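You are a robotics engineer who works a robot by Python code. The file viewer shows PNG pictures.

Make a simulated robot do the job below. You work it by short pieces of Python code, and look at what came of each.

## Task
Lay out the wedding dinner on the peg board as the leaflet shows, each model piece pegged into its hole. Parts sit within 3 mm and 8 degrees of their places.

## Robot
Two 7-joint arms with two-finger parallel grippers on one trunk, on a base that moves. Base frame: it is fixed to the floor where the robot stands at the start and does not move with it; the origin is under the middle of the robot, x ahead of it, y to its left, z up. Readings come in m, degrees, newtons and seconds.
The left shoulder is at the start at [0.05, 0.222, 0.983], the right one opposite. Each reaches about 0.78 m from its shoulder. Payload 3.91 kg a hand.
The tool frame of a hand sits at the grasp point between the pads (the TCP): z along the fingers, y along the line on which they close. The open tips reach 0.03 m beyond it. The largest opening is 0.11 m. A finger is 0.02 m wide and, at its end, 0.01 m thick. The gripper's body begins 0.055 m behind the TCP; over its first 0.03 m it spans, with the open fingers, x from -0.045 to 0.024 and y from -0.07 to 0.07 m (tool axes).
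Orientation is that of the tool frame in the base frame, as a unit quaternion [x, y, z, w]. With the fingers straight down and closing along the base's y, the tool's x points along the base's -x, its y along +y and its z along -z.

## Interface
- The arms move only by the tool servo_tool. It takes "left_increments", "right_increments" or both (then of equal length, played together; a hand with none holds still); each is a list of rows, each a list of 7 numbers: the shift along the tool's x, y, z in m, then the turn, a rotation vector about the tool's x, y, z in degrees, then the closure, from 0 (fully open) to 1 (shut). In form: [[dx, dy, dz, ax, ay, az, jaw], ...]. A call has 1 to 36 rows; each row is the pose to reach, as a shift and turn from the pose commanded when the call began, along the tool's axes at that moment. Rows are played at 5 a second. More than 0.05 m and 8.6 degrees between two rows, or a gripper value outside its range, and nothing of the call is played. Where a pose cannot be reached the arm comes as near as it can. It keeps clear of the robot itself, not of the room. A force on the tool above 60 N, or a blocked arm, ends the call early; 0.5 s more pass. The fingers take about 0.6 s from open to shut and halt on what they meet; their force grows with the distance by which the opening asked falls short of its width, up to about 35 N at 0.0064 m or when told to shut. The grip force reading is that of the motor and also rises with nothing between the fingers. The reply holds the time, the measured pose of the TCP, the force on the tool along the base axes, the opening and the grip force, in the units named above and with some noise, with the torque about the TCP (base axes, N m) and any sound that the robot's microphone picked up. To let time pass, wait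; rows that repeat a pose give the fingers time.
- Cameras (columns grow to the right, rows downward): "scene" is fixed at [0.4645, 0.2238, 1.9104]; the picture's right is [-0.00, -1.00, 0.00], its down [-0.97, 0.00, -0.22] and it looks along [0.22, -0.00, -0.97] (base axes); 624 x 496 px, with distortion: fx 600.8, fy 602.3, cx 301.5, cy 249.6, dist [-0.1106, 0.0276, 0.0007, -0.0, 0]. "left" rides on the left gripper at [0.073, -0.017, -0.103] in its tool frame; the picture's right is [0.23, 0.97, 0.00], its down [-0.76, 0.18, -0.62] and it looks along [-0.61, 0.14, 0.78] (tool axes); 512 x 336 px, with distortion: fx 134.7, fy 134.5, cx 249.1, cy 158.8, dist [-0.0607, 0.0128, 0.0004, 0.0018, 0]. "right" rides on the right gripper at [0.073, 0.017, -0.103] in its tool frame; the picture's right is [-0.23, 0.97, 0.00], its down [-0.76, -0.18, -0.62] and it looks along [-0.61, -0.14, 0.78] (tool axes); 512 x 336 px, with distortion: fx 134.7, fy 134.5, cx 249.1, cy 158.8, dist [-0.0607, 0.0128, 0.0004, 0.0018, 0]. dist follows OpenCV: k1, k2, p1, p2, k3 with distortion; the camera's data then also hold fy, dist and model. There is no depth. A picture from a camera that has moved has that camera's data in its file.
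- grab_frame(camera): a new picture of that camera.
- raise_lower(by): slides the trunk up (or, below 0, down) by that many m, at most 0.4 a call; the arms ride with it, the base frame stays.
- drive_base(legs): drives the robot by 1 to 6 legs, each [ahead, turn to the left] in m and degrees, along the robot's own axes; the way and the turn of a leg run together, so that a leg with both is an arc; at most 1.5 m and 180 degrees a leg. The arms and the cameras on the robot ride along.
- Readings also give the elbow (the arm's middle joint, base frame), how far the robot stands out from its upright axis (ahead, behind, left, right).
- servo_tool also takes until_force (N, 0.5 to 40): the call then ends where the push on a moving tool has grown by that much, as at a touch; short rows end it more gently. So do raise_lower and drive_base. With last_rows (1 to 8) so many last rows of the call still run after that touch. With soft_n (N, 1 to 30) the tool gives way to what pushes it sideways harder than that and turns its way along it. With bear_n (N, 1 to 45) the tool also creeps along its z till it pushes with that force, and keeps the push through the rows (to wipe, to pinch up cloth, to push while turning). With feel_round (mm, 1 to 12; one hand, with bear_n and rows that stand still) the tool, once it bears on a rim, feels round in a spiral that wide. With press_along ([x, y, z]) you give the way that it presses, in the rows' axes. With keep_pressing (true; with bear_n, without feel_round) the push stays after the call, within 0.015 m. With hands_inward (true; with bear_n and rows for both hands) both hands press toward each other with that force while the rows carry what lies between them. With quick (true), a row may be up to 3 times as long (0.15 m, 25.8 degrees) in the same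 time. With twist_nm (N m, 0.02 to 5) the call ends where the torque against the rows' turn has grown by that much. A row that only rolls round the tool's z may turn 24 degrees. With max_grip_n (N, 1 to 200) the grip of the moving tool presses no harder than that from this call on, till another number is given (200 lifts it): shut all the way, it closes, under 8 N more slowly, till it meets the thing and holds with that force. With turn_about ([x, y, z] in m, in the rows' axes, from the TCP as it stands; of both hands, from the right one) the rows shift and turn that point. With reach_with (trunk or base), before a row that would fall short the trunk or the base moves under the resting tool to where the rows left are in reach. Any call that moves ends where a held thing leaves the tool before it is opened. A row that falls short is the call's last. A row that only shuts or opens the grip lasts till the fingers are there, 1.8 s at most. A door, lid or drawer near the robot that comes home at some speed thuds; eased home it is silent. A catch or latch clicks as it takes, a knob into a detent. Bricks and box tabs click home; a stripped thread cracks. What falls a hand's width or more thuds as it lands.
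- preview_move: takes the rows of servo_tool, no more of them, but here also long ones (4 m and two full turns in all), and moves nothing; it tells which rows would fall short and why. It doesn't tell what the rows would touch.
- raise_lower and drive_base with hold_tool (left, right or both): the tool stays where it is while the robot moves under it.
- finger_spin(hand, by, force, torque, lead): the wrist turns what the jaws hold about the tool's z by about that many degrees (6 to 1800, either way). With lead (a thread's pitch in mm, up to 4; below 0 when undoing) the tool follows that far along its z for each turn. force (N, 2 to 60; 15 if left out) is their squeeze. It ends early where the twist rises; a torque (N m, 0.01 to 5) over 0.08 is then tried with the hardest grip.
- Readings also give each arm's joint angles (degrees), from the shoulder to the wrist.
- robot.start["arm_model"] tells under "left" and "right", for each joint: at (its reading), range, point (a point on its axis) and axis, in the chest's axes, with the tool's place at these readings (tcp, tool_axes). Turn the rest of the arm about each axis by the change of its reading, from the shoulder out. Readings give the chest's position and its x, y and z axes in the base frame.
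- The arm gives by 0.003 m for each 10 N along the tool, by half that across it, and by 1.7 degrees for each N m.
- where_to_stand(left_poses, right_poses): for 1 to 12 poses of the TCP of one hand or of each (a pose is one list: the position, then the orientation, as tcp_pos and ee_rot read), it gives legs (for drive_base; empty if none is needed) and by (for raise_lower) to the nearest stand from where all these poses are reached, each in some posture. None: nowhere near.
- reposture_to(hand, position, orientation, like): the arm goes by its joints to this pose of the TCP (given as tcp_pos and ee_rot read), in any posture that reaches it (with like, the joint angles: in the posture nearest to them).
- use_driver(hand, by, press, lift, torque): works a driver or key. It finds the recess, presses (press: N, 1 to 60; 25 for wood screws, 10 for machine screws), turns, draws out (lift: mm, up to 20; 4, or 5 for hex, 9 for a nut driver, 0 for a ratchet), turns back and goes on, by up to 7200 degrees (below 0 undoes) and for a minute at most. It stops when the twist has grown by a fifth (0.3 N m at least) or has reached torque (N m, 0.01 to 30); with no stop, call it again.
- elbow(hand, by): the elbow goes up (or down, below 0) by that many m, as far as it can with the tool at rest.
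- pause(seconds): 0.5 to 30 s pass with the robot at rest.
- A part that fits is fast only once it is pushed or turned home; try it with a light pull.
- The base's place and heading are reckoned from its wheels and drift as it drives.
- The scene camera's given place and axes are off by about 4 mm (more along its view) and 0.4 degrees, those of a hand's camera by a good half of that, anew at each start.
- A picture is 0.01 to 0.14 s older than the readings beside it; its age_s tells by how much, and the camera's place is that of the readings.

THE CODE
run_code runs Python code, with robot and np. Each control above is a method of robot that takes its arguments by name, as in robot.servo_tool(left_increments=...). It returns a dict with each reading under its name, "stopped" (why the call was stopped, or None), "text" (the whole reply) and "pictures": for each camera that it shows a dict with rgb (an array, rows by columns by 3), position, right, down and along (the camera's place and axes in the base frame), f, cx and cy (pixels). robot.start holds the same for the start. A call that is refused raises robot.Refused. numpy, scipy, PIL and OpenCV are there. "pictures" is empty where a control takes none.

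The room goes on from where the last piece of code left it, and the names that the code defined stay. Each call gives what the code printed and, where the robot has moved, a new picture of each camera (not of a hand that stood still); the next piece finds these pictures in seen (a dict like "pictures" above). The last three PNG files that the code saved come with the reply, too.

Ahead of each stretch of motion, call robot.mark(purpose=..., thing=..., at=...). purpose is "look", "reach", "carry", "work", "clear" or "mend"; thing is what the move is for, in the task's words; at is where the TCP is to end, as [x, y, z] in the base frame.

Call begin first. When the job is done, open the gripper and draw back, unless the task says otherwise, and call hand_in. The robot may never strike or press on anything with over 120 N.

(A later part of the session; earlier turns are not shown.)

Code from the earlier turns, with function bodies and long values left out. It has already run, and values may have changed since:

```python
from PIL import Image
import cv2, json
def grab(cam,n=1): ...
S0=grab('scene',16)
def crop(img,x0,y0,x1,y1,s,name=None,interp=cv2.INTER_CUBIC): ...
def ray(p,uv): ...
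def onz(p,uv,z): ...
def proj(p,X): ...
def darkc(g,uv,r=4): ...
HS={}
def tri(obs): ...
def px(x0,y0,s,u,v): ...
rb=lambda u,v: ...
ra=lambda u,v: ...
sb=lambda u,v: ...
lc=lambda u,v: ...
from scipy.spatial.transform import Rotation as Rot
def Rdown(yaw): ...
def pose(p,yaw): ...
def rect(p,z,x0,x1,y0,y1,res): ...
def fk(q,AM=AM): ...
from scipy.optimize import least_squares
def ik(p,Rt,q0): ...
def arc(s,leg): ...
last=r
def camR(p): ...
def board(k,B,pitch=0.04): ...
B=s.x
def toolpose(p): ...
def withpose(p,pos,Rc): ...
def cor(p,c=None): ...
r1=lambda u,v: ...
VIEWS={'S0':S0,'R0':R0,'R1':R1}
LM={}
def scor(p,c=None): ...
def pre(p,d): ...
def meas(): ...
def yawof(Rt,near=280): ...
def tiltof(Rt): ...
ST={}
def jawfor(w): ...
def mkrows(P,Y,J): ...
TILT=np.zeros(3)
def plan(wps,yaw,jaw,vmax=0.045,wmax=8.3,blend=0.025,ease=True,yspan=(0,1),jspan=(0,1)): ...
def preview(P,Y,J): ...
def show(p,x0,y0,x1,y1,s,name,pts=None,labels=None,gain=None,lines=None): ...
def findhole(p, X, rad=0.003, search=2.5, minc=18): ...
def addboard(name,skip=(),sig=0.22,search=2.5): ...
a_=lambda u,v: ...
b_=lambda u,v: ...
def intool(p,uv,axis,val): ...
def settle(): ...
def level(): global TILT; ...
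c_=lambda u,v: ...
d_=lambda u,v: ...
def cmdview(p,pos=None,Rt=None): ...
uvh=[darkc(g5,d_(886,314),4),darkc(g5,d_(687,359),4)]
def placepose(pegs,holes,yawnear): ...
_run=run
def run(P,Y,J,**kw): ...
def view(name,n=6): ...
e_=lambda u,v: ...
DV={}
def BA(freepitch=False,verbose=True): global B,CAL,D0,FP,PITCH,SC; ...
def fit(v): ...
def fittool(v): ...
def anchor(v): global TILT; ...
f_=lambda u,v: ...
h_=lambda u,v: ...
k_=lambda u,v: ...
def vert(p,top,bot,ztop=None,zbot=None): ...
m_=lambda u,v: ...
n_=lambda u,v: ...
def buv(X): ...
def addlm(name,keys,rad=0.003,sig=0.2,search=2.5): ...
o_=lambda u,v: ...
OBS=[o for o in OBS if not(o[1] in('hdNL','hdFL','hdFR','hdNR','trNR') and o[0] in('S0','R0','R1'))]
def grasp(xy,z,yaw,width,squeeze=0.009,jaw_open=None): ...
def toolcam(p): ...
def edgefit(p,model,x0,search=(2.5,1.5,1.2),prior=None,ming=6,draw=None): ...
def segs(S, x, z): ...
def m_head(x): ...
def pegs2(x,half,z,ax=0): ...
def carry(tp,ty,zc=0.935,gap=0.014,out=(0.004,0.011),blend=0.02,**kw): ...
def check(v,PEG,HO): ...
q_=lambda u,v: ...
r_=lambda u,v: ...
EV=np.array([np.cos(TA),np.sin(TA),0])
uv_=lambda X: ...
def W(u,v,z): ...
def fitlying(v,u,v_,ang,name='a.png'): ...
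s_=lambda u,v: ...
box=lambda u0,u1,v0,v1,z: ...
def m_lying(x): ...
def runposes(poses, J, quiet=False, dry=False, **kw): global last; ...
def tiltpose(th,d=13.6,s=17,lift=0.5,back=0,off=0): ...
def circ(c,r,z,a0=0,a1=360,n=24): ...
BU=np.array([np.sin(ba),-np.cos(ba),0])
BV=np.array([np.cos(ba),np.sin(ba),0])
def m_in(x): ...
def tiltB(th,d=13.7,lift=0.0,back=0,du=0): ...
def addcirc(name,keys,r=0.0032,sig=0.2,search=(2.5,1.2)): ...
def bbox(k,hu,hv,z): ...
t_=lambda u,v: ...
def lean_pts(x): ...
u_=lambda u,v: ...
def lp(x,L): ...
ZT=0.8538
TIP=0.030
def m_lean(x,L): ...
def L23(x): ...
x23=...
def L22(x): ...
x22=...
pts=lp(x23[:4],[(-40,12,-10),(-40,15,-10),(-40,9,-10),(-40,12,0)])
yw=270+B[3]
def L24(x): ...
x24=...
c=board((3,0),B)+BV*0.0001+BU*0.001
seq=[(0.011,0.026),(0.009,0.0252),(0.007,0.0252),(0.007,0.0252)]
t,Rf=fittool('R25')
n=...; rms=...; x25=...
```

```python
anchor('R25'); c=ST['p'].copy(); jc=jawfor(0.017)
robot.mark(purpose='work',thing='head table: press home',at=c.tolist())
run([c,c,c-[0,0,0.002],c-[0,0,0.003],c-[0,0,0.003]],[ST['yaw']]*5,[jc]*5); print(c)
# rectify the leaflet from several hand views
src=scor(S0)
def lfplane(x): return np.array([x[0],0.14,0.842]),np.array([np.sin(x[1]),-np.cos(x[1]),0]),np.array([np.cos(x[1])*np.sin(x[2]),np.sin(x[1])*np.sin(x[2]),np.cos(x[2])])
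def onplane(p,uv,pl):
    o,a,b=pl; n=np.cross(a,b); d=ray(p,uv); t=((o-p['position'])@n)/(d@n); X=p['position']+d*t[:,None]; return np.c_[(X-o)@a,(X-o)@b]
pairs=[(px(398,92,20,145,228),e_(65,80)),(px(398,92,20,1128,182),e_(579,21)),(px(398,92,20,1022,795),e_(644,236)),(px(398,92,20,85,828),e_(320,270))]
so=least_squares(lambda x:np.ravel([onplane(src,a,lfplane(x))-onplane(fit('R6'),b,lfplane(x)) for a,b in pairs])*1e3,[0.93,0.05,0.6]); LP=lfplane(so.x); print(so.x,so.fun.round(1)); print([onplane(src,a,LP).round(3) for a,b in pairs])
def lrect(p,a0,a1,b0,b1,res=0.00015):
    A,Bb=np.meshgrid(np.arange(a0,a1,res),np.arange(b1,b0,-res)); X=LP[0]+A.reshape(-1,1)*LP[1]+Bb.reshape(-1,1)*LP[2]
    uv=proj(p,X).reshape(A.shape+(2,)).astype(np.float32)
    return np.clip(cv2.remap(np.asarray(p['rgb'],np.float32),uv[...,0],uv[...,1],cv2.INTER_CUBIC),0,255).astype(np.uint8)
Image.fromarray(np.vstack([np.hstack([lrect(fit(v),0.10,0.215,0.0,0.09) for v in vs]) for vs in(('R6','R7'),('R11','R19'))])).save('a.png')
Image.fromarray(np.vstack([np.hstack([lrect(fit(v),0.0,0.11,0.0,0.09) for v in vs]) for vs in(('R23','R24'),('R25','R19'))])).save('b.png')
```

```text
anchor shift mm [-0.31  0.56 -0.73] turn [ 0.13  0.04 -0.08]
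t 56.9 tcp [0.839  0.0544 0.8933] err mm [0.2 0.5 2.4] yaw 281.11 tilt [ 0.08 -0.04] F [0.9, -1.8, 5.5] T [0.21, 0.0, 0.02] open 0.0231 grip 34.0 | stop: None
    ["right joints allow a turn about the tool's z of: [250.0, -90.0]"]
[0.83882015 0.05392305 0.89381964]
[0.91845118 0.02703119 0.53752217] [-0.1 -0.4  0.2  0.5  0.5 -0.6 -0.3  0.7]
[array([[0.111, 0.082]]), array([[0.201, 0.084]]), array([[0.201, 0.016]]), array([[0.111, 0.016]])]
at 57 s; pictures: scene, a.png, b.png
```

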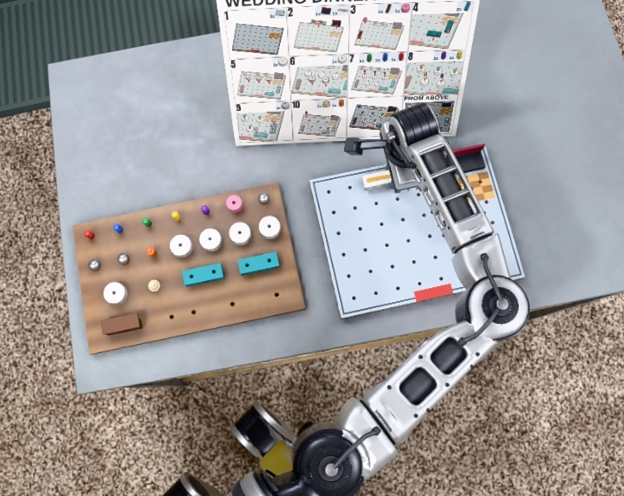

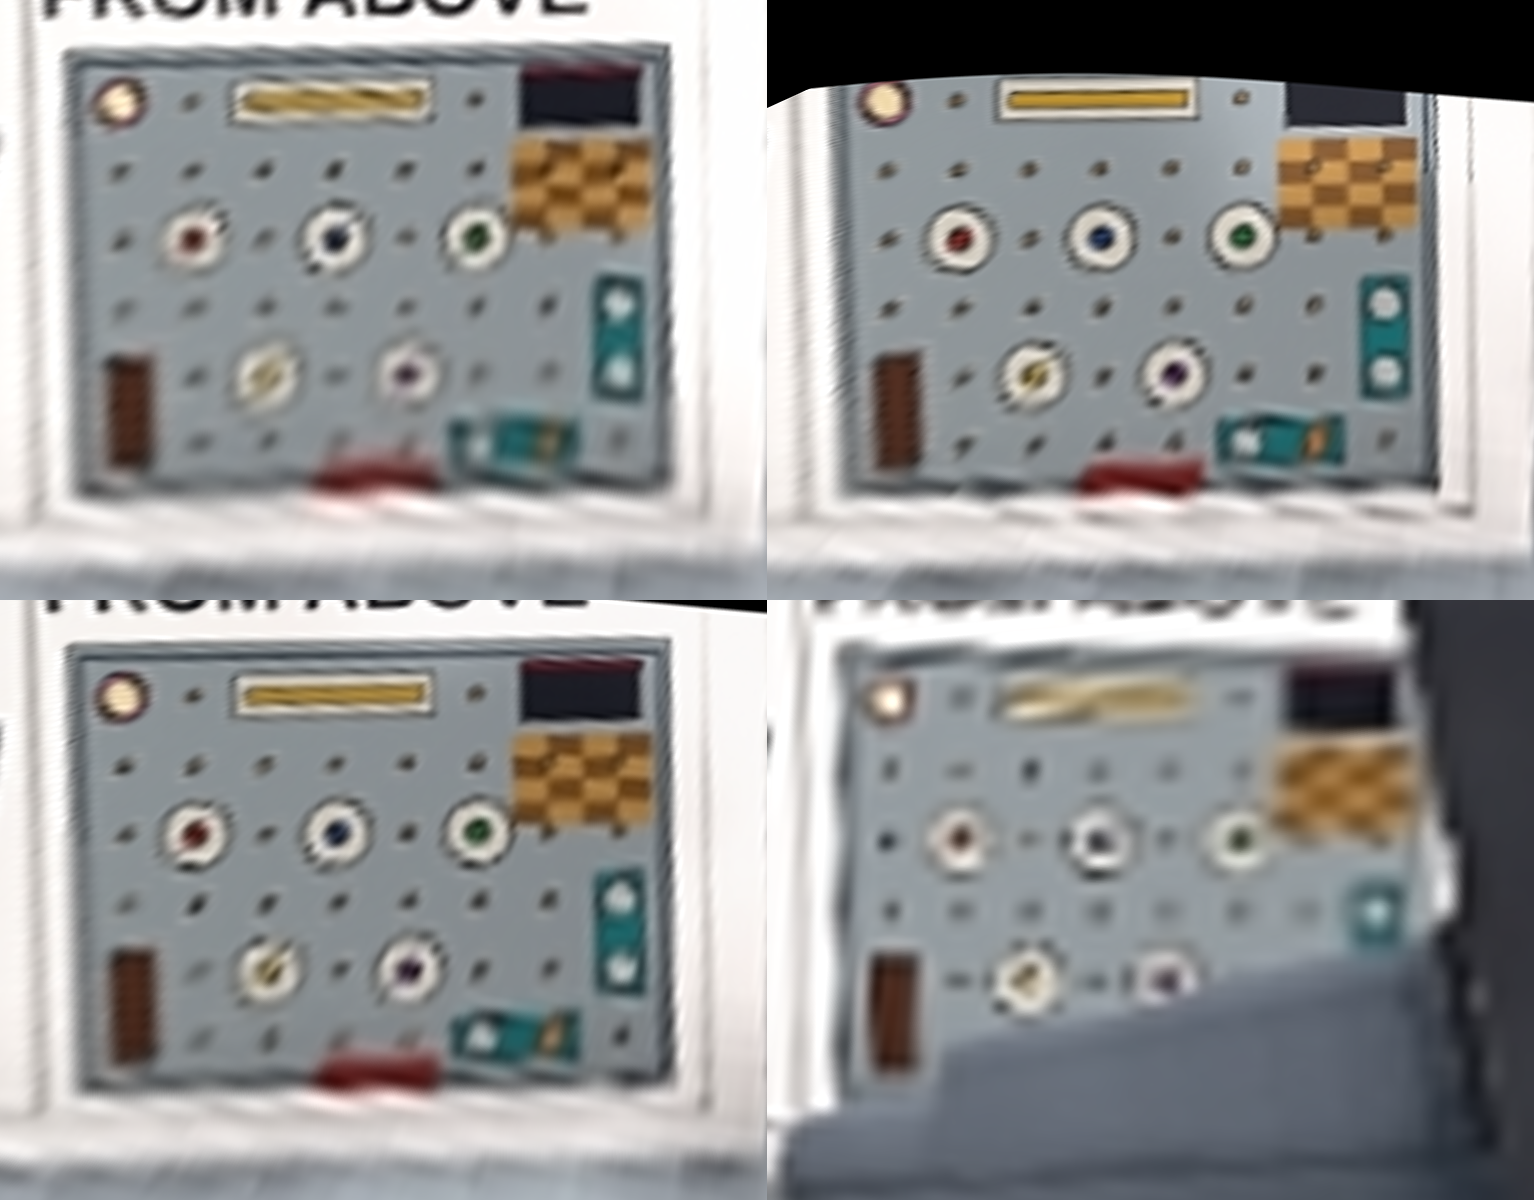

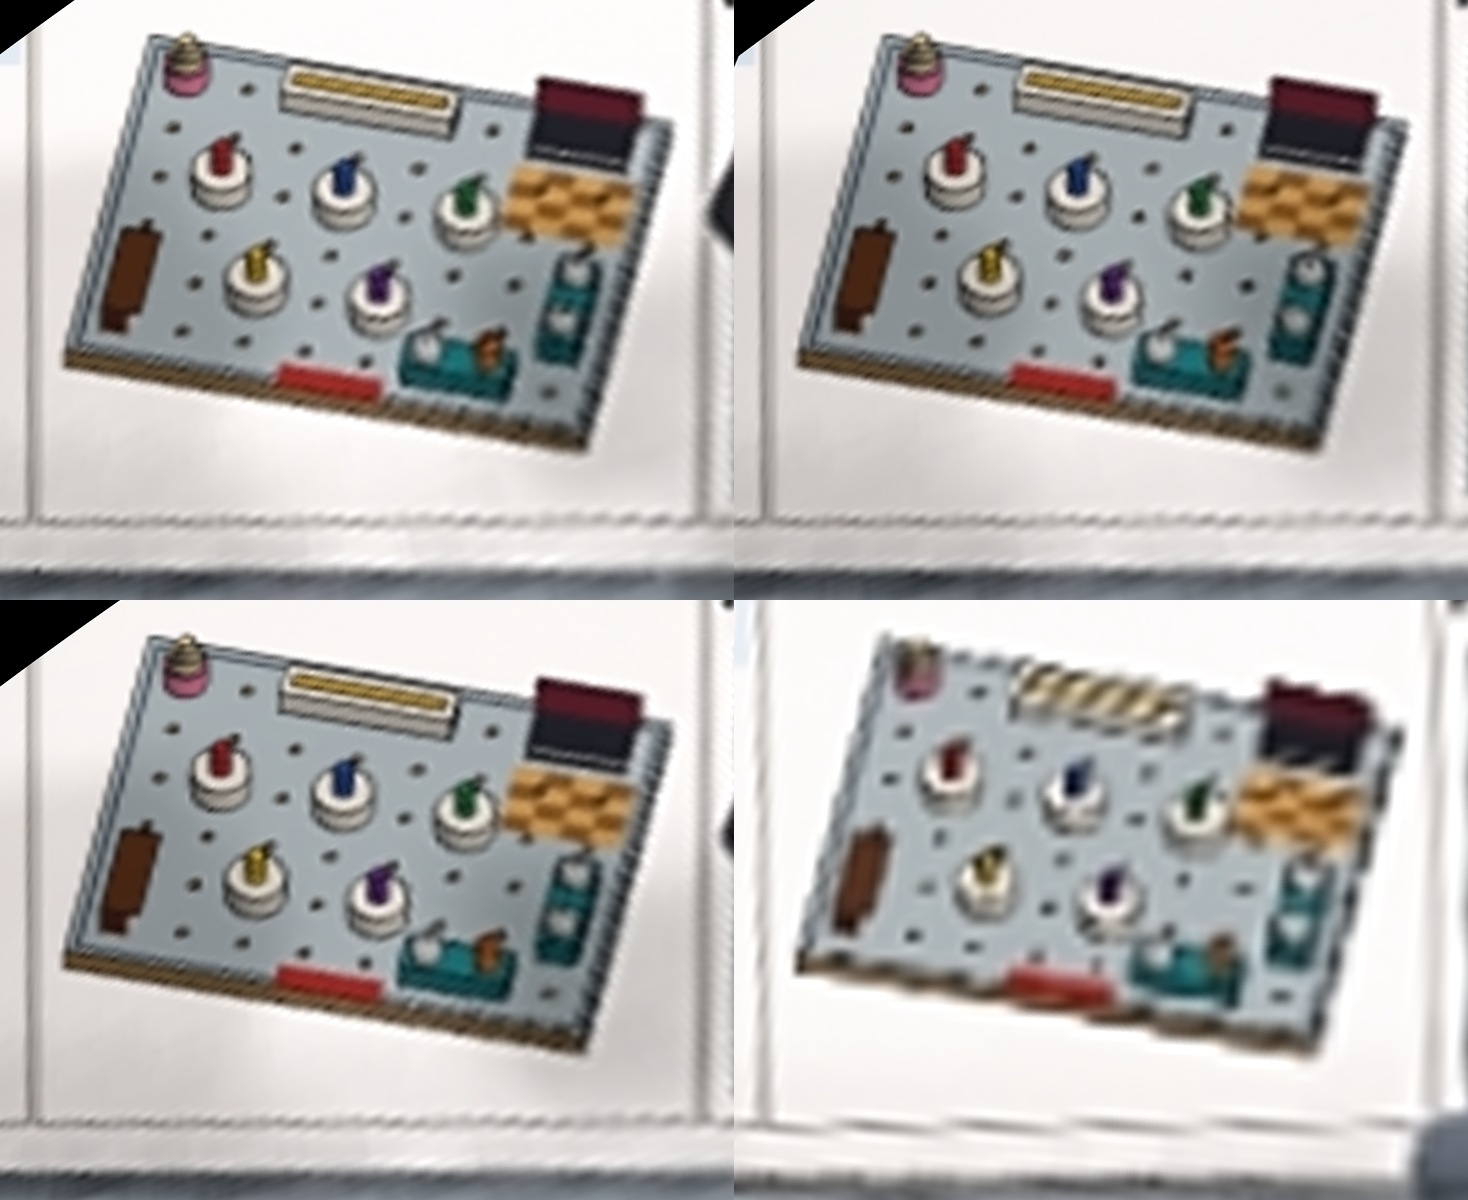

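```python
HIDE=[(6,0),(7,0),(2,0),(3,0),(4,0)]
def leave(zseat,wopen,hov,yaw,wnext,zc=0.935,thing='',nxt='',blend=0.02,dry=False):
    # let go where the hand is, rise, and go on to the hover over the next piece
    p0=np.r_[ST['p'][:2],zseat]; y0=ST['yaw']; jo=jawfor(wopen)
    robot.mark(purpose='clear',thing=thing,at=[float(p0[0]),float(p0[1]),zc])
    run([p0,p0,p0+[0,0,0.006]],[y0]*3,[jo]*3,quiet=True)
    reach(hov,yaw,wnext,zc,nxt,blend)
def reach(hov,yaw,wnext,zc,nxt,blend=0.02):
    p0=ST['p']; up=np.r_[p0[:2],zc]; top=np.r_[hov[:2],zc]
    L=(zc-p0[2])+np.linalg.norm(top-up)+(zc-hov[2]); a=(zc-p0[2])*0.8/L
    P,Y,J=plan([up,top,hov],yaw,jawfor(wnext),blend=blend,yspan=(a,1-(zc-hov[2])*0.5/L),jspan=(a,0.9))
    txt=preview(P,Y,J)
    if 'every row' not in txt: print(txt); raise Exception('reach')
    robot.mark(purpose='reach',thing=nxt,at=[float(hov[0]),float(hov[1]),float(hov[2]-0.025)])
    run(P,Y,J)
def leave(zseat,wopen,hov,yaw,wnext,zc=0.935,thing='',nxt='',blend=0.02):
    p0=np.r_[ST['p'][:2],zseat]; y0=ST['yaw']; jo=jawfor(wopen)
    robot.mark(purpose='clear',thing=thing,at=[float(p0[0]),float(p0[1]),float(zseat)])
    run([p0,p0],[y0]*2,[jo]*2,quiet=True)
    reach(hov,yaw,wnext,zc,nxt,blend)
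NV=[30]
TRAYK=['tA_L','tA_R','w0','w1','w2','w3','w4','pink']
def localize(name):
    # pose of one new view against the fixed map (no change to the map)
    l=[o for o in OBS if o[0]==name]; p=cor(VIEWS[name])
    if not l: DV[name]=np.zeros(6); return 0
    X=np.array([board(o[1],B) if isinstance(o[1],tuple) else LM[o[1]] for o in l]); uv=np.array([o[2] for o in l]); Rc=camR(p)
    def f(d):
        o=((proj(withpose(p,p['position']+d[:3],Rot.from_rotvec(d[3:]).as_matrix()@Rc),X)-uv)/0.2).ravel()
        return np.r_[np.sign(o)*np.sqrt(8*(np.sqrt(1+o*o/4)-1)),d/([0.0006]*3+[np.radians(0.12)]*3)]
    s=least_squares(f,np.zeros(6),x_scale='jac'); DV[name]=s.x; return len(l),round(float(np.sqrt(np.mean(s.fun[:-6]**2))*0.2),2)
def look(n=5):
    NV[0]+=1; v='R%d'%NV[0]; view(v,n); addboard(v,skip=HIDE); addlm(v,TRAYK,rad=0.0035)
    print(v,'marks',localize(v),(DV[v][:3]*1e3).round(1)); return v
def roundfit(p,c,r,z,arcs=((0,360,36),),hole=None,draw=None,search=(3,1.5,1.2),ming=4,zfree=False):
    def m(x):
        zz=x[4] if zfree else z
        L=[circ(x,x[2],zz,a0,a1,n) for a0,a1,n in arcs]
        if hole: L.append(circ(x,x[3],zz,n=16))
        return np.vstack([l[0] for l in L]),np.vstack([l[1] for l in L])
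    x0=[c[0],c[1],r,hole or 0.0035]+([z] if zfree else [])
    return edgefit(p,m,x0,search=search,prior=[0.01,0.01,0.002,0.001]+([0.003] if zfree else []),ming=ming,draw=draw)
leave(0.8936,0.036,np.r_[LM['pink'][:2],0.915],281.3,0.042,zc=0.93,thing='head table',nxt='pink cake table')
v=look()
x,rms,n=roundfit(fit(v),LM['pink'],0.015,0.873,arcs=((20,150,14),(200,350,14)),hole=0.0035,draw=(190,70,320,185,8,'a.png')); print(x.round(4),rms,n,LM['pink'])
```

```text
["right joints allow a turn about the tool's z of: [250.0, -90.0]"]
t 60.0 tcp [0.7932 0.3441 0.9137] err mm [-0.6 -0.3 -1.3] yaw 281.06 tilt [ 0.11 -0.5 ] F [0.5, 0.2, 0.0] T [-0.01, -0.02, -0.01] open 0.0418 grip 0.0 | stop: None
    ["right joints allow a turn about the tool's z of: [200.0, -130.0]"]
R31 marks (3, 0.14) [ 0.4 -0.  -0.3]
[0.7939 0.3444 0.0138 0.0032] 0.1297755458625238 44 [0.79384452 0.34433732 0.8733899 ]
at 60 s; pictures: scene, right, a.png
```

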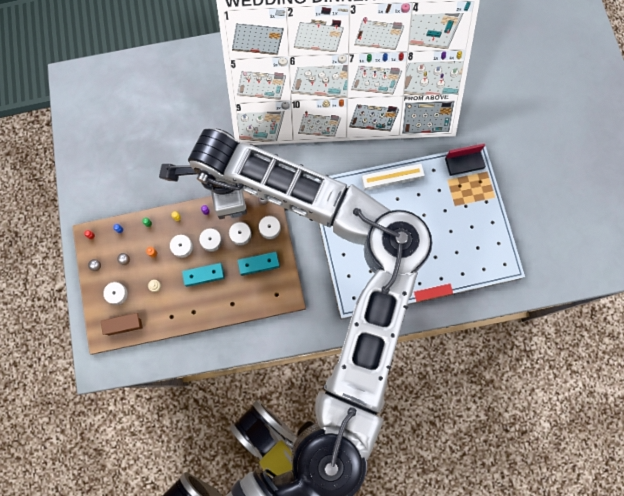

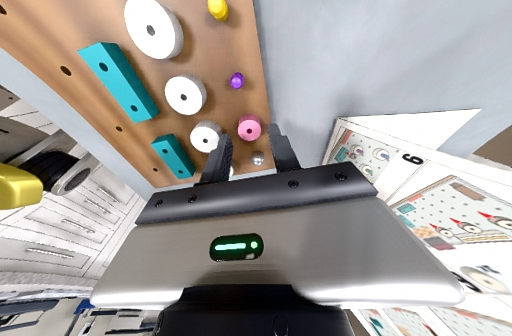

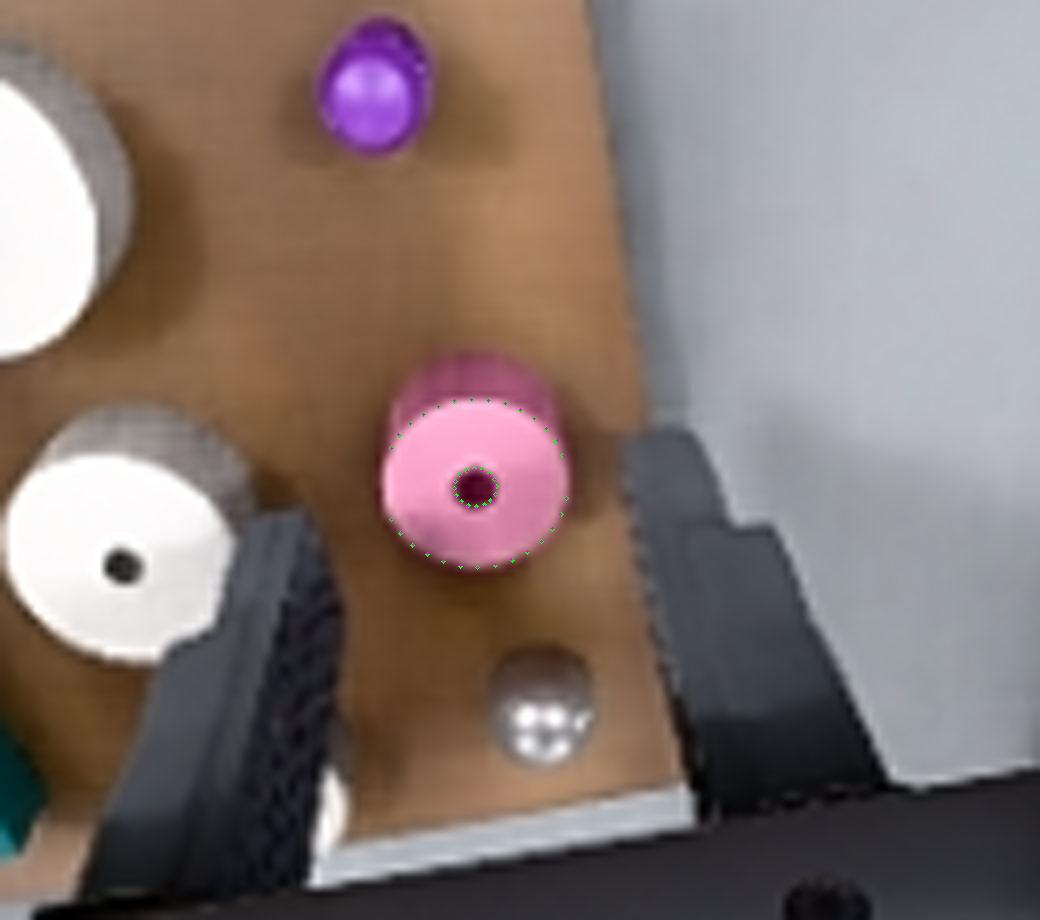

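```python
def grasp(xy,z,yaw,width,squeeze=0.013,jaw_open=None):
    tgt=np.r_[xy[:2],z]; z0=ST['p'][2]-z
    fr=[0.7,0.3,0.08,0.0] if z0<0.04 else [0.8,0.5,0.22,0.06,0.0]
    P=[tgt+[0,0,z0*f] for f in fr]+[tgt,tgt]; jo=ST['jaw'] if jaw_open is None else jaw_open
    jc=jawfor(max(0,width-squeeze)); J=[jo]*len(fr)+[jawfor(width+0.001),jc]
    return run(P,[yaw]*len(P),J)
def inhand_round(v,r,ztop,hole=0.0033,name='a.png',x0=(0,0)):
    x,rms,n=roundfit(toolcam(VIEWS[v]),x0,r,ztop,arcs=((-50,50,12),(135,225,10)),hole=hole,draw=(215,105,290,180,10,name)); print('in hand mm',(x*1e3).round(2),round(rms,2),n); return x
anchor(v); TRAYK.remove('pink'); grasp(x,0.8873,281.3,0.028)
v=look(); t,Rf=fittool(v); zb=t[2]-ZT; ztop=t[2]-0.8731
xh=inhand_round(v,0.014,ztop); PEG=np.array([[xh[0],xh[1],zb]])
assert 0.025<last['right_opening']<0.029
anchor(v); HO=[board((0,0),B)]; tp,ty=placepose(PEG,HO,281.3)
robot.mark(purpose='carry',thing='pink cake table',at=tp.tolist())
carry(tp,ty,zc=0.932,gap=0.015)
v=look(); xh=inhand_round(v,0.014,ztop,name='b.png'); PEG=np.array([[xh[0],xh[1],zb]]); check(v,PEG,HO);
```

```text
anchor shift mm [-0.26 -0.43 -1.61] turn [-0.56 -0.18 -0.35]
t 61.8 tcp [0.7938 0.3457 0.8882] err mm [-0.   1.2  0.9] yaw 281.67 tilt [-0.23  0.2 ] F [0.2, -0.3, 0.4] T [-0.03, -0.01, 0.01] open 0.0267 grip 35.1 | stop: None
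    ["right joints allow a turn about the tool's z of: [210.0, -130.0]"]
R32 marks (3, 0.16) [ 0.1  0.1 -0.3]
in hand mm [-1.29  0.04 13.73  3.22] 0.25 38
anchor shift mm [-0.1   1.18  0.68] turn [0.11 0.19 0.22]
t 64.0 tcp [0.8143 0.1714 0.9052] err mm [-0.8 -1.8 -1.7] yaw 281.65 tilt [-0.18  0.16] F [-0.4, -0.7, -0.1] T [-0.01, 0.02, 0.0] open 0.0267 grip 35.3 | stop: None
    ["right joints allow a turn about the tool's z of: [230.0, -110.0]"]
R33 marks (7, 0.11) [0.4 0.1 1. ]
in hand mm [-1.37  0.06 13.79  3.26] 0.27 38
peg - hole mm [[-0.5, -1.91, 14.48]] view fit [0.44 0.08 1.05]
at 64 s; pictures: scene, right, a.png, b.png
```

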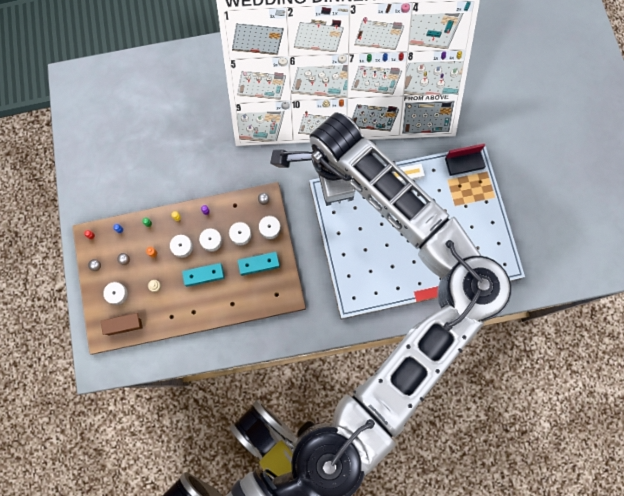

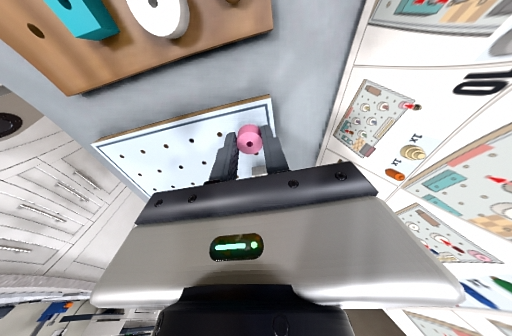

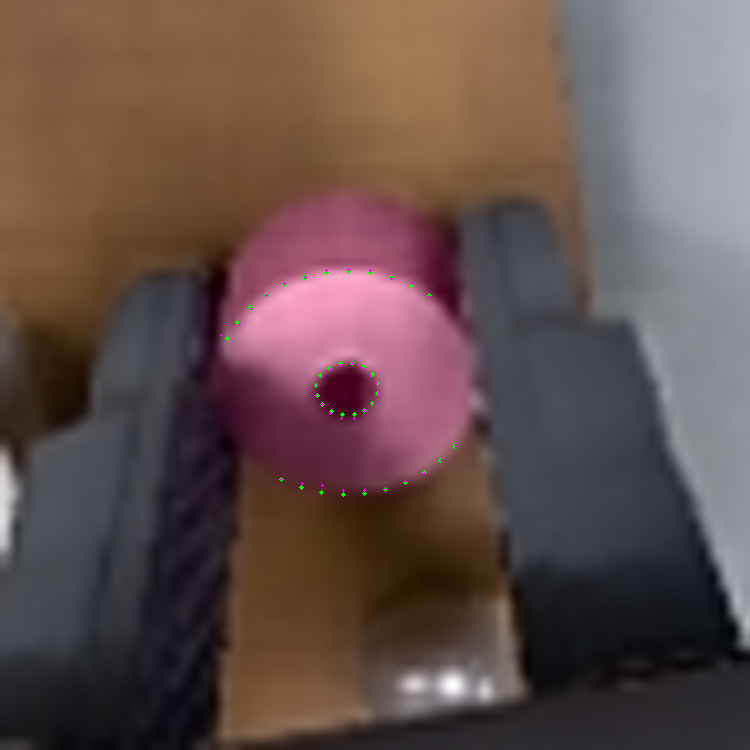

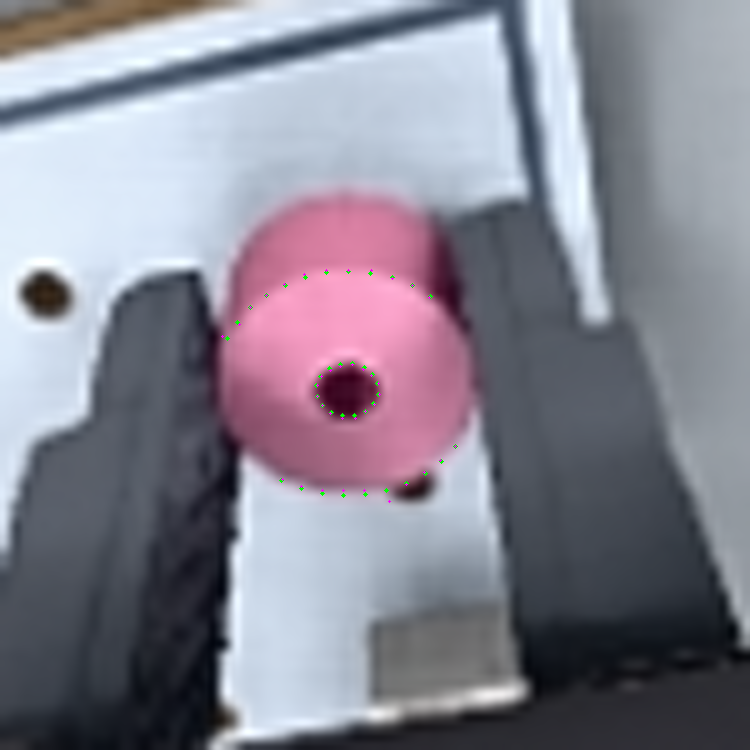

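```python
def anchor(v,g=0.35,gz=None,gr=0.35,quiet=False):
    global TILT
    t,Rf=fittool(v); d=t-ST['p']; rv=Rot.from_matrix(Rf@ST['R'].T).as_rotvec()
    if not quiet: print('  off mm',(d*1e3).round(1),'turn',np.degrees(rv).round(2))
    Rn=Rot.from_rotvec(rv*gr).as_matrix()@ST['R']
    ST.update(p=ST['p']+d*[g,g,g if gz is None else gz],R=Rn,yaw=yawof(Rn,ST['yaw'])); TILT=np.zeros(3)
def insert(v,PEG,HO,yaw,g=0.55,force=7):
    anchor(v,g); tp,ty=placepose(PEG,HO,yaw); h=ST['p'][2]-tp[2]
    zs=[min(h-0.002,0.0125),0.009,0.005,0.001,-0.002,-0.005]
    run([tp+[0,0,z] for z in zs],[ty]*len(zs),[ST['jaw']]*len(zs),until_force=force)
    v2=look(); e=check(v2,PEG,HO)
    if last['stopped']: ST['p'][2]=fittool(v2)[0][2]-max(0,last['right_force'][2])*0.0003
    return v2,e,tp
def anchor_note(): pass
_run0=_run
def _run(P,Y,J,quiet=False,**kw):
    import io,contextlib
    b=io.StringIO()
    with contextlib.redirect_stdout(b): r=_run0(P,Y,J,quiet=True,**kw)
    ex=[l for l in r['text'].split('\n') if not l.startswith(('t:','left_','right_','trunk','robot x','stands','chest','right joints allow','stopped in'))]
    m=ST['m']
    if not quiet or r['stopped'] or ex: print('t',r['t'],'tcp',m.round(4),'err',((m-ST['p'])*1e3).round(1),'F',r['right_force'],'open',r['right_opening'],'grip',r['right_grasp_force'],'| stop:',(r['stopped'] or '')[:90],ex or '')
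    return r
v2,e,tp=insert(v,PEG,HO,281.3,g=0.65)
inhand_round(v2,0.014,ztop);
```

```text
off mm [-0.4 -1.9 -0.5] turn [0.07 0.26 0.42]
t 65.5 tcp [0.8157 0.1721 0.8987] err [ 0.7 -1.2 11.9] F [-2.2, -0.1, 0.0] open 0.0267 grip 34.6 | stop: stopped in row 5 (right hand): the force on the tool changed by as much as was asked; the  
R34 marks (9, 0.12) [-0.   0.9  0.5]
peg - hole mm [[0.65, -0.1, 7.27]] view fit [-0.01  0.87  0.47]
in hand mm [-1.38  0.06 13.8   3.23] 0.28 38
at 66 s; pictures: scene, right, a.png
```

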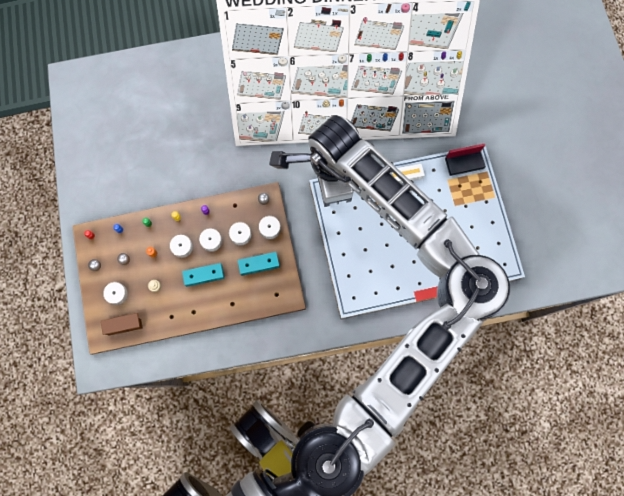

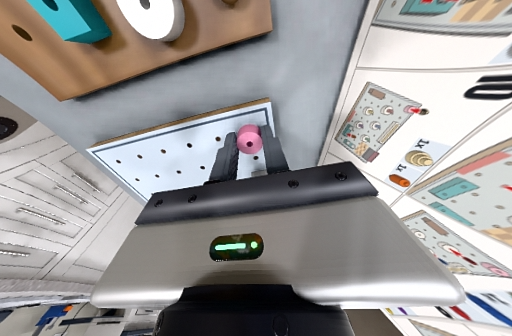

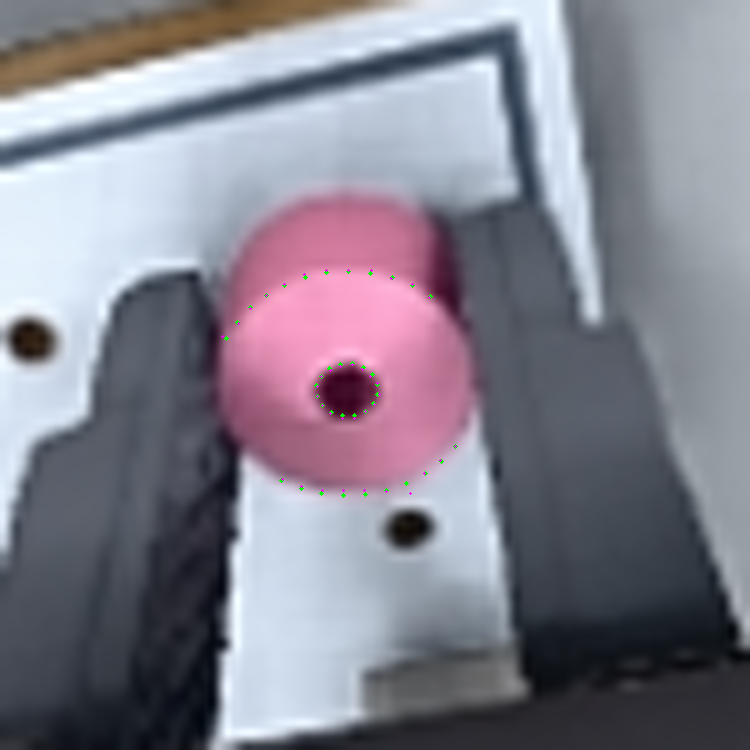

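```python
def goon(v2,e,PEG,HO,force=14,g=1.0):
    p=ST['p'].copy(); em=e.mean(0); p[:2]-=em[:2]*g; zs=fittool(v2)[0][2]-em[2]
    Z=[z for z in (0.005,0.002,-0.001,-0.003) if zs+z<p[2]-0.001]
    run([np.r_[p[:2],zs+z] for z in Z],[ST['yaw']]*len(Z),[ST['jaw']]*len(Z),until_force=force)
    v3=look(); e=check(v3,PEG,HO)
    if last['stopped']: ST['p'][2]=fittool(v3)[0][2]-max(0,last['right_force'][2])*0.0003
    return v3,e
v2,e=goon(v2,e,PEG,HO)
def boardshift():
    S=grab('scene',2); g=S['rgb'].mean(2); d=[]
    for k in HS:
        o=findhole(scor(S),board(k,B),search=1.5,minc=40); o0=findhole(scor(S0),board(k,B),search=1.5,minc=40)
        if o is not None and o0 is not None: d.append(onz(scor(S),o,B[2])[0]-onz(scor(S0),o0,B[2])[0])
    d=np.array(d); print('board shift mm',(np.median(d,0)[:2]*1e3).round(2),'spread',(d.std(0)[:2]*1e3).round(2),len(d)); return S
boardshift();
```

```text
t 66.5 tcp [0.8157 0.1736 0.8927] err [1.3 0.2 3.8] F [1.1, -1.3, 7.0] open 0.0267 grip 35.5 | stop:  
R35 marks (9, 0.1) [-0.4 -0.2 -0.6]
peg - hole mm [[0.59, 0.34, 0.16]] view fit [-0.36 -0.22 -0.59]
board shift mm [ 0.16 -0.  ] spread [0.3  0.38] 21
at 67 s; pictures: scene, right
```

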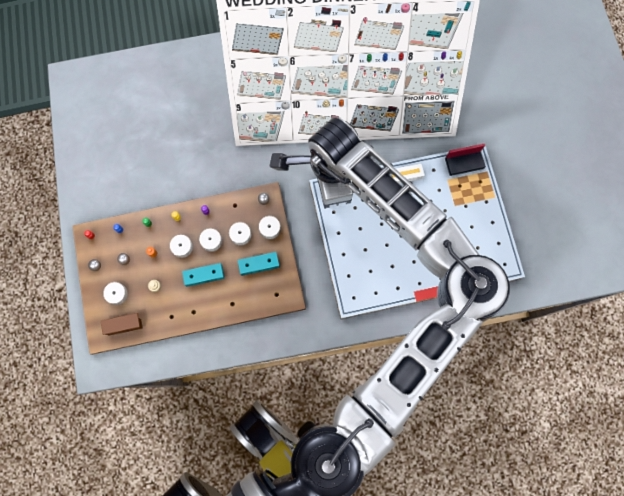

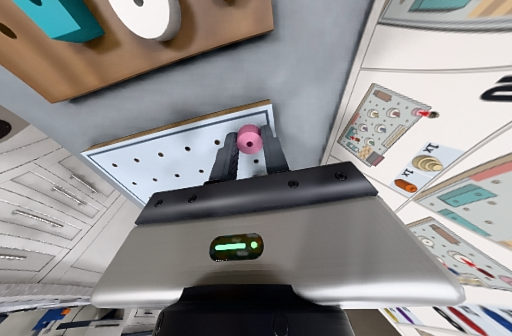

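```python
HIDE.append((0,0))
BC=np.mean([LM[k] for k in('barFL','barFR','barNL','barNR')],0); print(BC,[LM[k].round(4) for k in('barFL','barFR','barNL','barNR')])
g=BC-EV*0.003
leave(0.892,0.040,np.r_[g[:2],0.925],371.4,0.080,zc=0.945,thing='pink cake table',nxt='bar')
v=look(); show(fit(v),170,70,340,190,8,'a.png',[LM[k] for k in('barFL','barFR','barNL','barNR','barB','w0')]);
```

```text
[0.5773702  0.53987436 0.88194511] [array([0.5826, 0.5744, 0.8824]), array([0.5963, 0.5114, 0.8802]), array([0.5592, 0.5692, 0.8822]), array([0.5713, 0.5045, 0.883 ])]
t 70.5 tcp [0.5743 0.5393 0.9246] err [-0.1  0.  -0.4] F [-0.9, 0.4, -0.2] open 0.0796 grip 0.1 | stop:  
R36 marks (14, 0.19) [ 0.4 -0.2  0.8]
at 71 s; pictures: scene, right, a.png
```

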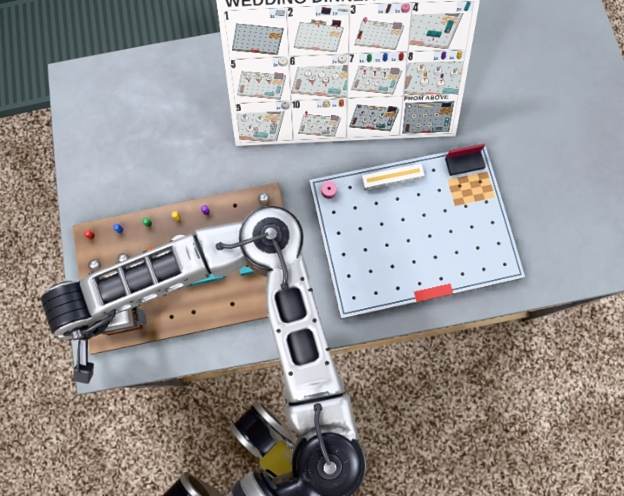

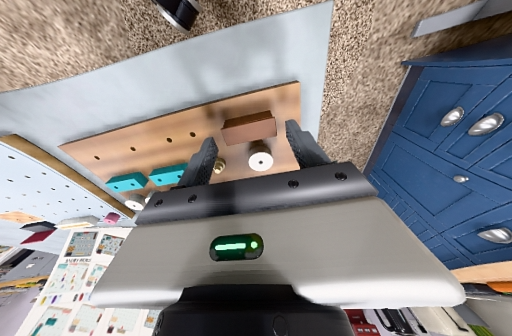

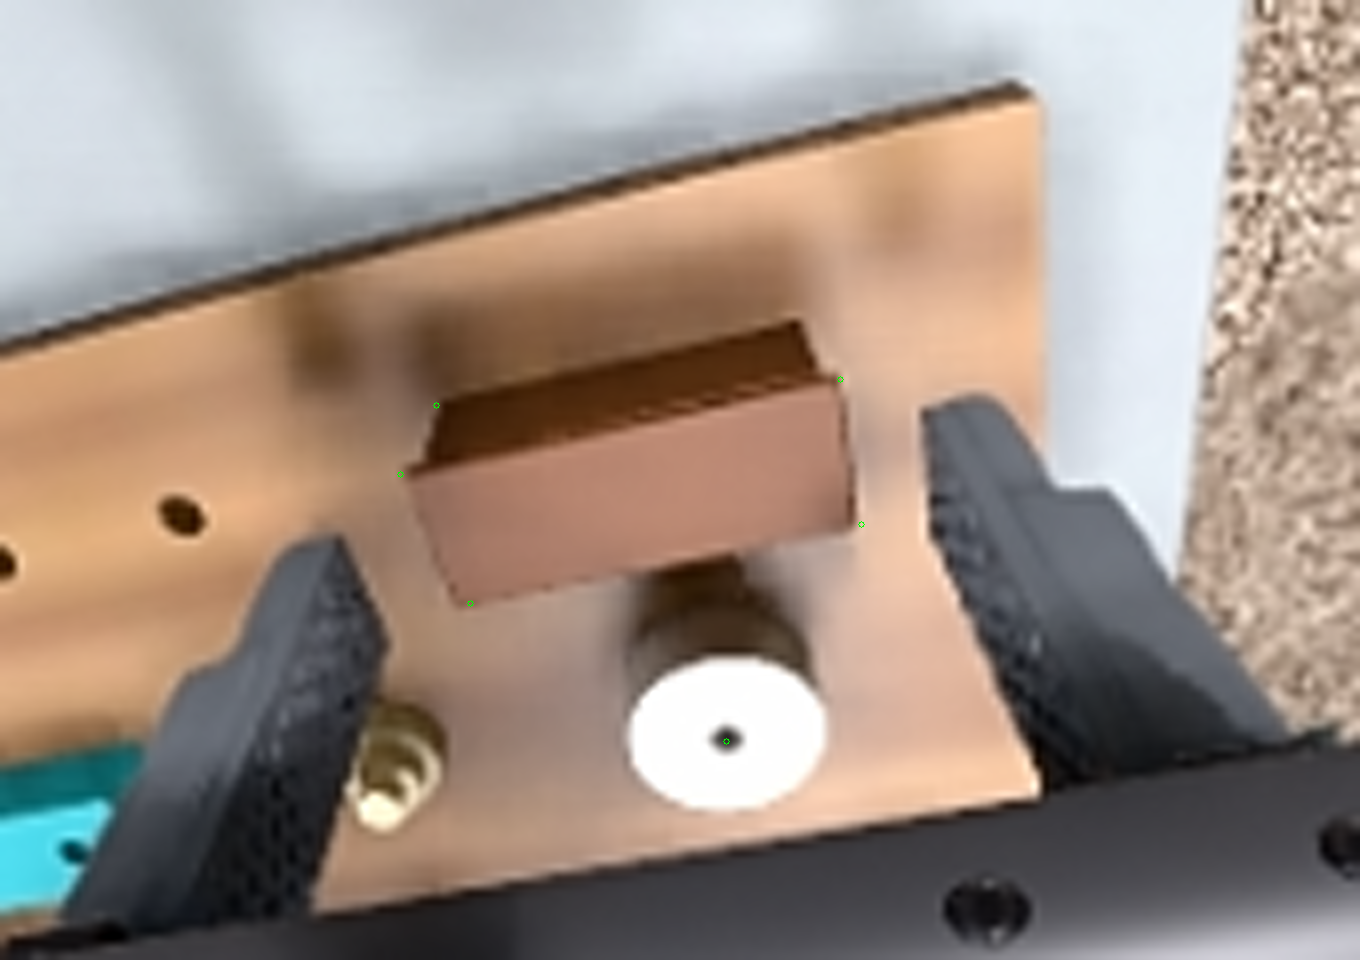

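```python
w_=lambda u,v:px(170,70,8,u,v)
for k,uv in [('barNR',(406,472)),('barNL',(838,378)),('barFL',(858,526)),('barFR',(461,607)),('barB',(440,402))]: OBS.append((v,k,w_(*uv),0.3))
for k,uv2,uv in [('barBL',a_(1322,30),(801,320))]: LM[k]=onz(fit(v),w_(*uv),ZT)[0]; OBS.append((v,k,w_(*uv),0.3)); OBS.append(('R2',k,uv2,0.4))
pts={k:tri([(fit(o[0]),o[2]) for o in OBS if o[1]==k])[0] for k in('barFL','barFR','barNL','barNR','barB','barBL')}
print({k:uv_(x)[0].tolist() for k,x in pts.items()})
def rectm(x,z,hu,hv): return segs([((-hu+.002,hv),(hu-.002,hv),20),((-hu+.002,-hv),(hu-.002,-hv),20),((hu,-hv+.002),(hu,hv-.002),8),((-hu,-hv+.002),(-hu,hv-.002),8)],x,z)
xb,rms,n=edgefit(fit(v),lambda x:rectm(x,ZT+0.029,x[3],x[4]),[BC[0],BC[1],-78.6,0.0325,0.0125],draw=(210,100,290,155,12,'a.png')); print(xb.round(4),uv_([xb[0],xb[1],ZT]),rms,n)
print('body near edge',uv_(onz(fit(v),[w_(440,402),w_(801,320)],ZT)))
print('body end (R3)',uv_(onz(fit('R3'),[c_(1342,255),c_(1330,372)],ZT)),'(R2)',uv_(onz(fit('R2'),[a_(889,129),a_(893,238)],ZT)),'(R5)',uv_(onz(fit('R5'),[d_(1173,203),d_(1176,292)],ZT)))
print('stage holes',uv_(onz(fit('R5'),uvh,ZT)))
```

```text
{'barFL': [-268.1, 14.2, 29.7], 'barFR': [-203.5, 14.5, 28.4], 'barNL': [-268.0, -9.6, 28.7], 'barNR': [-202.9, -9.8, 28.0], 'barB': [-204.6, -9.6, 2.0], 'barBL': [-266.2, -9.2, 0.6]}
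[ 5.7760e-01  5.3930e-01 -7.8778e+01  3.3100e-02  1.2200e-02] [[-235.4    2.8    0. ]] 0.17761129343502186 53
body near edge [[-204.1   -9.1    0. ]
 [-266.3   -8.7    0. ]]
body end (R3) [[-205.6   -8.5    0. ]
 [-205.1    8.     0. ]] (R2) [[-205.    -8.8    0. ]
 [-205.3    7.7    0. ]] (R5) [[-204.9   -8.3    0. ]
 [-205.1    8.3    0. ]]
stage holes [[-150.3    0.7    0. ]
 [-110.2    0.5    0. ]]
at 71 s; pictures: a.png
```

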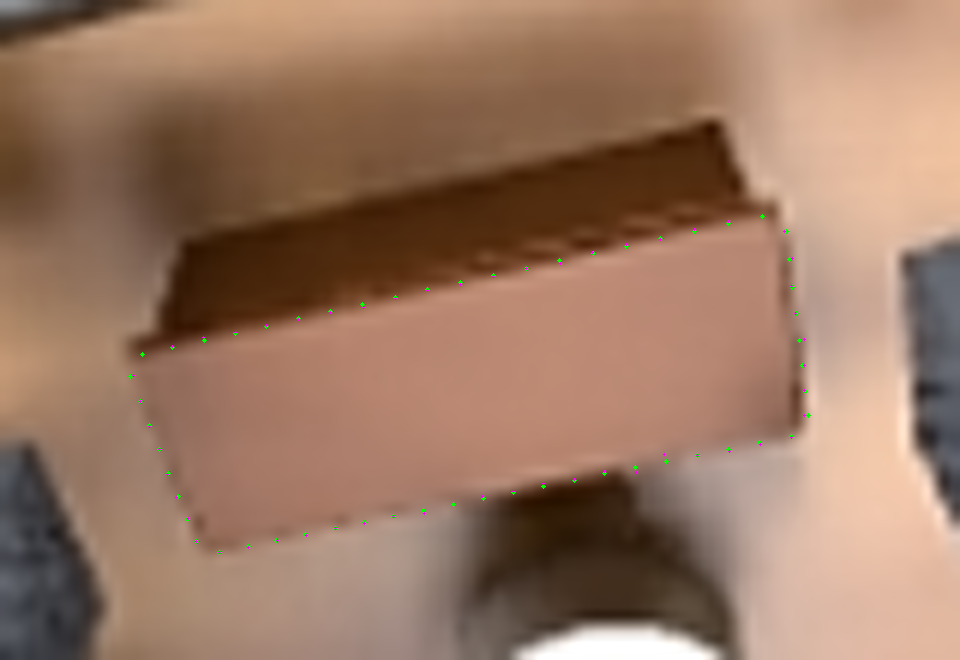

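```python
anchor(v); grasp(W(-235.4,1.5,0),ZT+0.046,371.2,0.066)
v=look(); t,Rf=fittool(v); zb=t[2]-ZT; ztop=zb-0.029
def inhand_bar(v,name):
    m=lambda x:segs([((-0.028,x[4]),(0.028,x[4]),20),((-0.028,-x[4]),(0.028,-x[4]),20),((x[3],-0.011),(x[3],-0.004),4),((-x[3],-0.011),(-x[3],0.008),7)],x,ztop)
    x,rms,n=edgefit(toolcam(VIEWS[v]),m,[-0.0012,0,90,0.033,0.0122],prior=[0.01,0.0005,5,0.0003,0.0004],draw=(195,105,305,180,10,name)); print('in hand',(x[:2]*1e3).round(2),round(x[2]-90,2),(x[3:]*1e3).round(1),round(rms,2),n); return x
xh=inhand_bar(v,'a.png'); PEG=pegs2(xh,0.02,zb)+[0.003,0,0]
assert 0.062<last['right_opening']<0.067
anchor(v); HO=[board((0,4),B),board((0,5),B)]; tp,ty=placepose(PEG,HO,281.3); print(tp,ty)
robot.mark(purpose='carry',thing='bar',at=tp.tolist())
carry(tp,ty,zc=0.948,gap=0.015); vg=v
v=look(); xh=inhand_bar(v,'b.png'); PEG=pegs2(xh,0.02,zb)+[0.003,0,0]; check(v,PEG,HO)
S=grab('scene',4); g=S['rgb'].mean(2)
print('vacated',[uv_(onz(scor(S),darkc(g,proj(scor(S),W(u,1,0))[0]),ZT))[0].tolist() for u in(-255.4,-215.4,-150.3,-110.2,-40,40)])
```

```text
off mm [ 0.2 -0.1  0.3] turn [ 0.25 -0.21 -0.02]
t 72.3 tcp [0.5767 0.5408 0.8999] err [0.4 1.7 0.1] F [-0.9, -0.5, 0.4] open 0.0649 grip 34.8 | stop:  
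R37 marks (9, 0.19) [ 0.  -0.1  0.4]
in hand [0.36 0.12] 0.09 [32.4 12.2] 0.14 50
  off mm [0.5 1.6 0.6] turn [ 0.21 -0.13  0.17]
[0.63933381 0.13357559 0.9042639 ] 281.3209719928694
t 76.0 tcp [0.6393 0.1352 0.9198] err [-0.   1.6  0.5] F [0.3, 1.4, 0.4] open 0.0649 grip 34.7 | stop:  
R38 marks (9, 0.06) [ 0.  -0.8 -0.4]
in hand [0.5  0.28] 0.18 [33.5 12.1] 0.22 51
peg - hole mm [[-0.1, 0.65, 15.13], [-0.09, 0.56, 15.34]] view fit [ 0.01 -0.76 -0.38]
vacated [[-255.8, 0.8, -0.0], [-215.7, 0.5, -0.0], [-150.6, 0.2, -0.0], [-110.7, 0.1, -0.0], [-40.6, -0.4, -0.0], [39.4, -1.0, -0.0]]
at 76 s; pictures: scene, right, a.png, b.png
```

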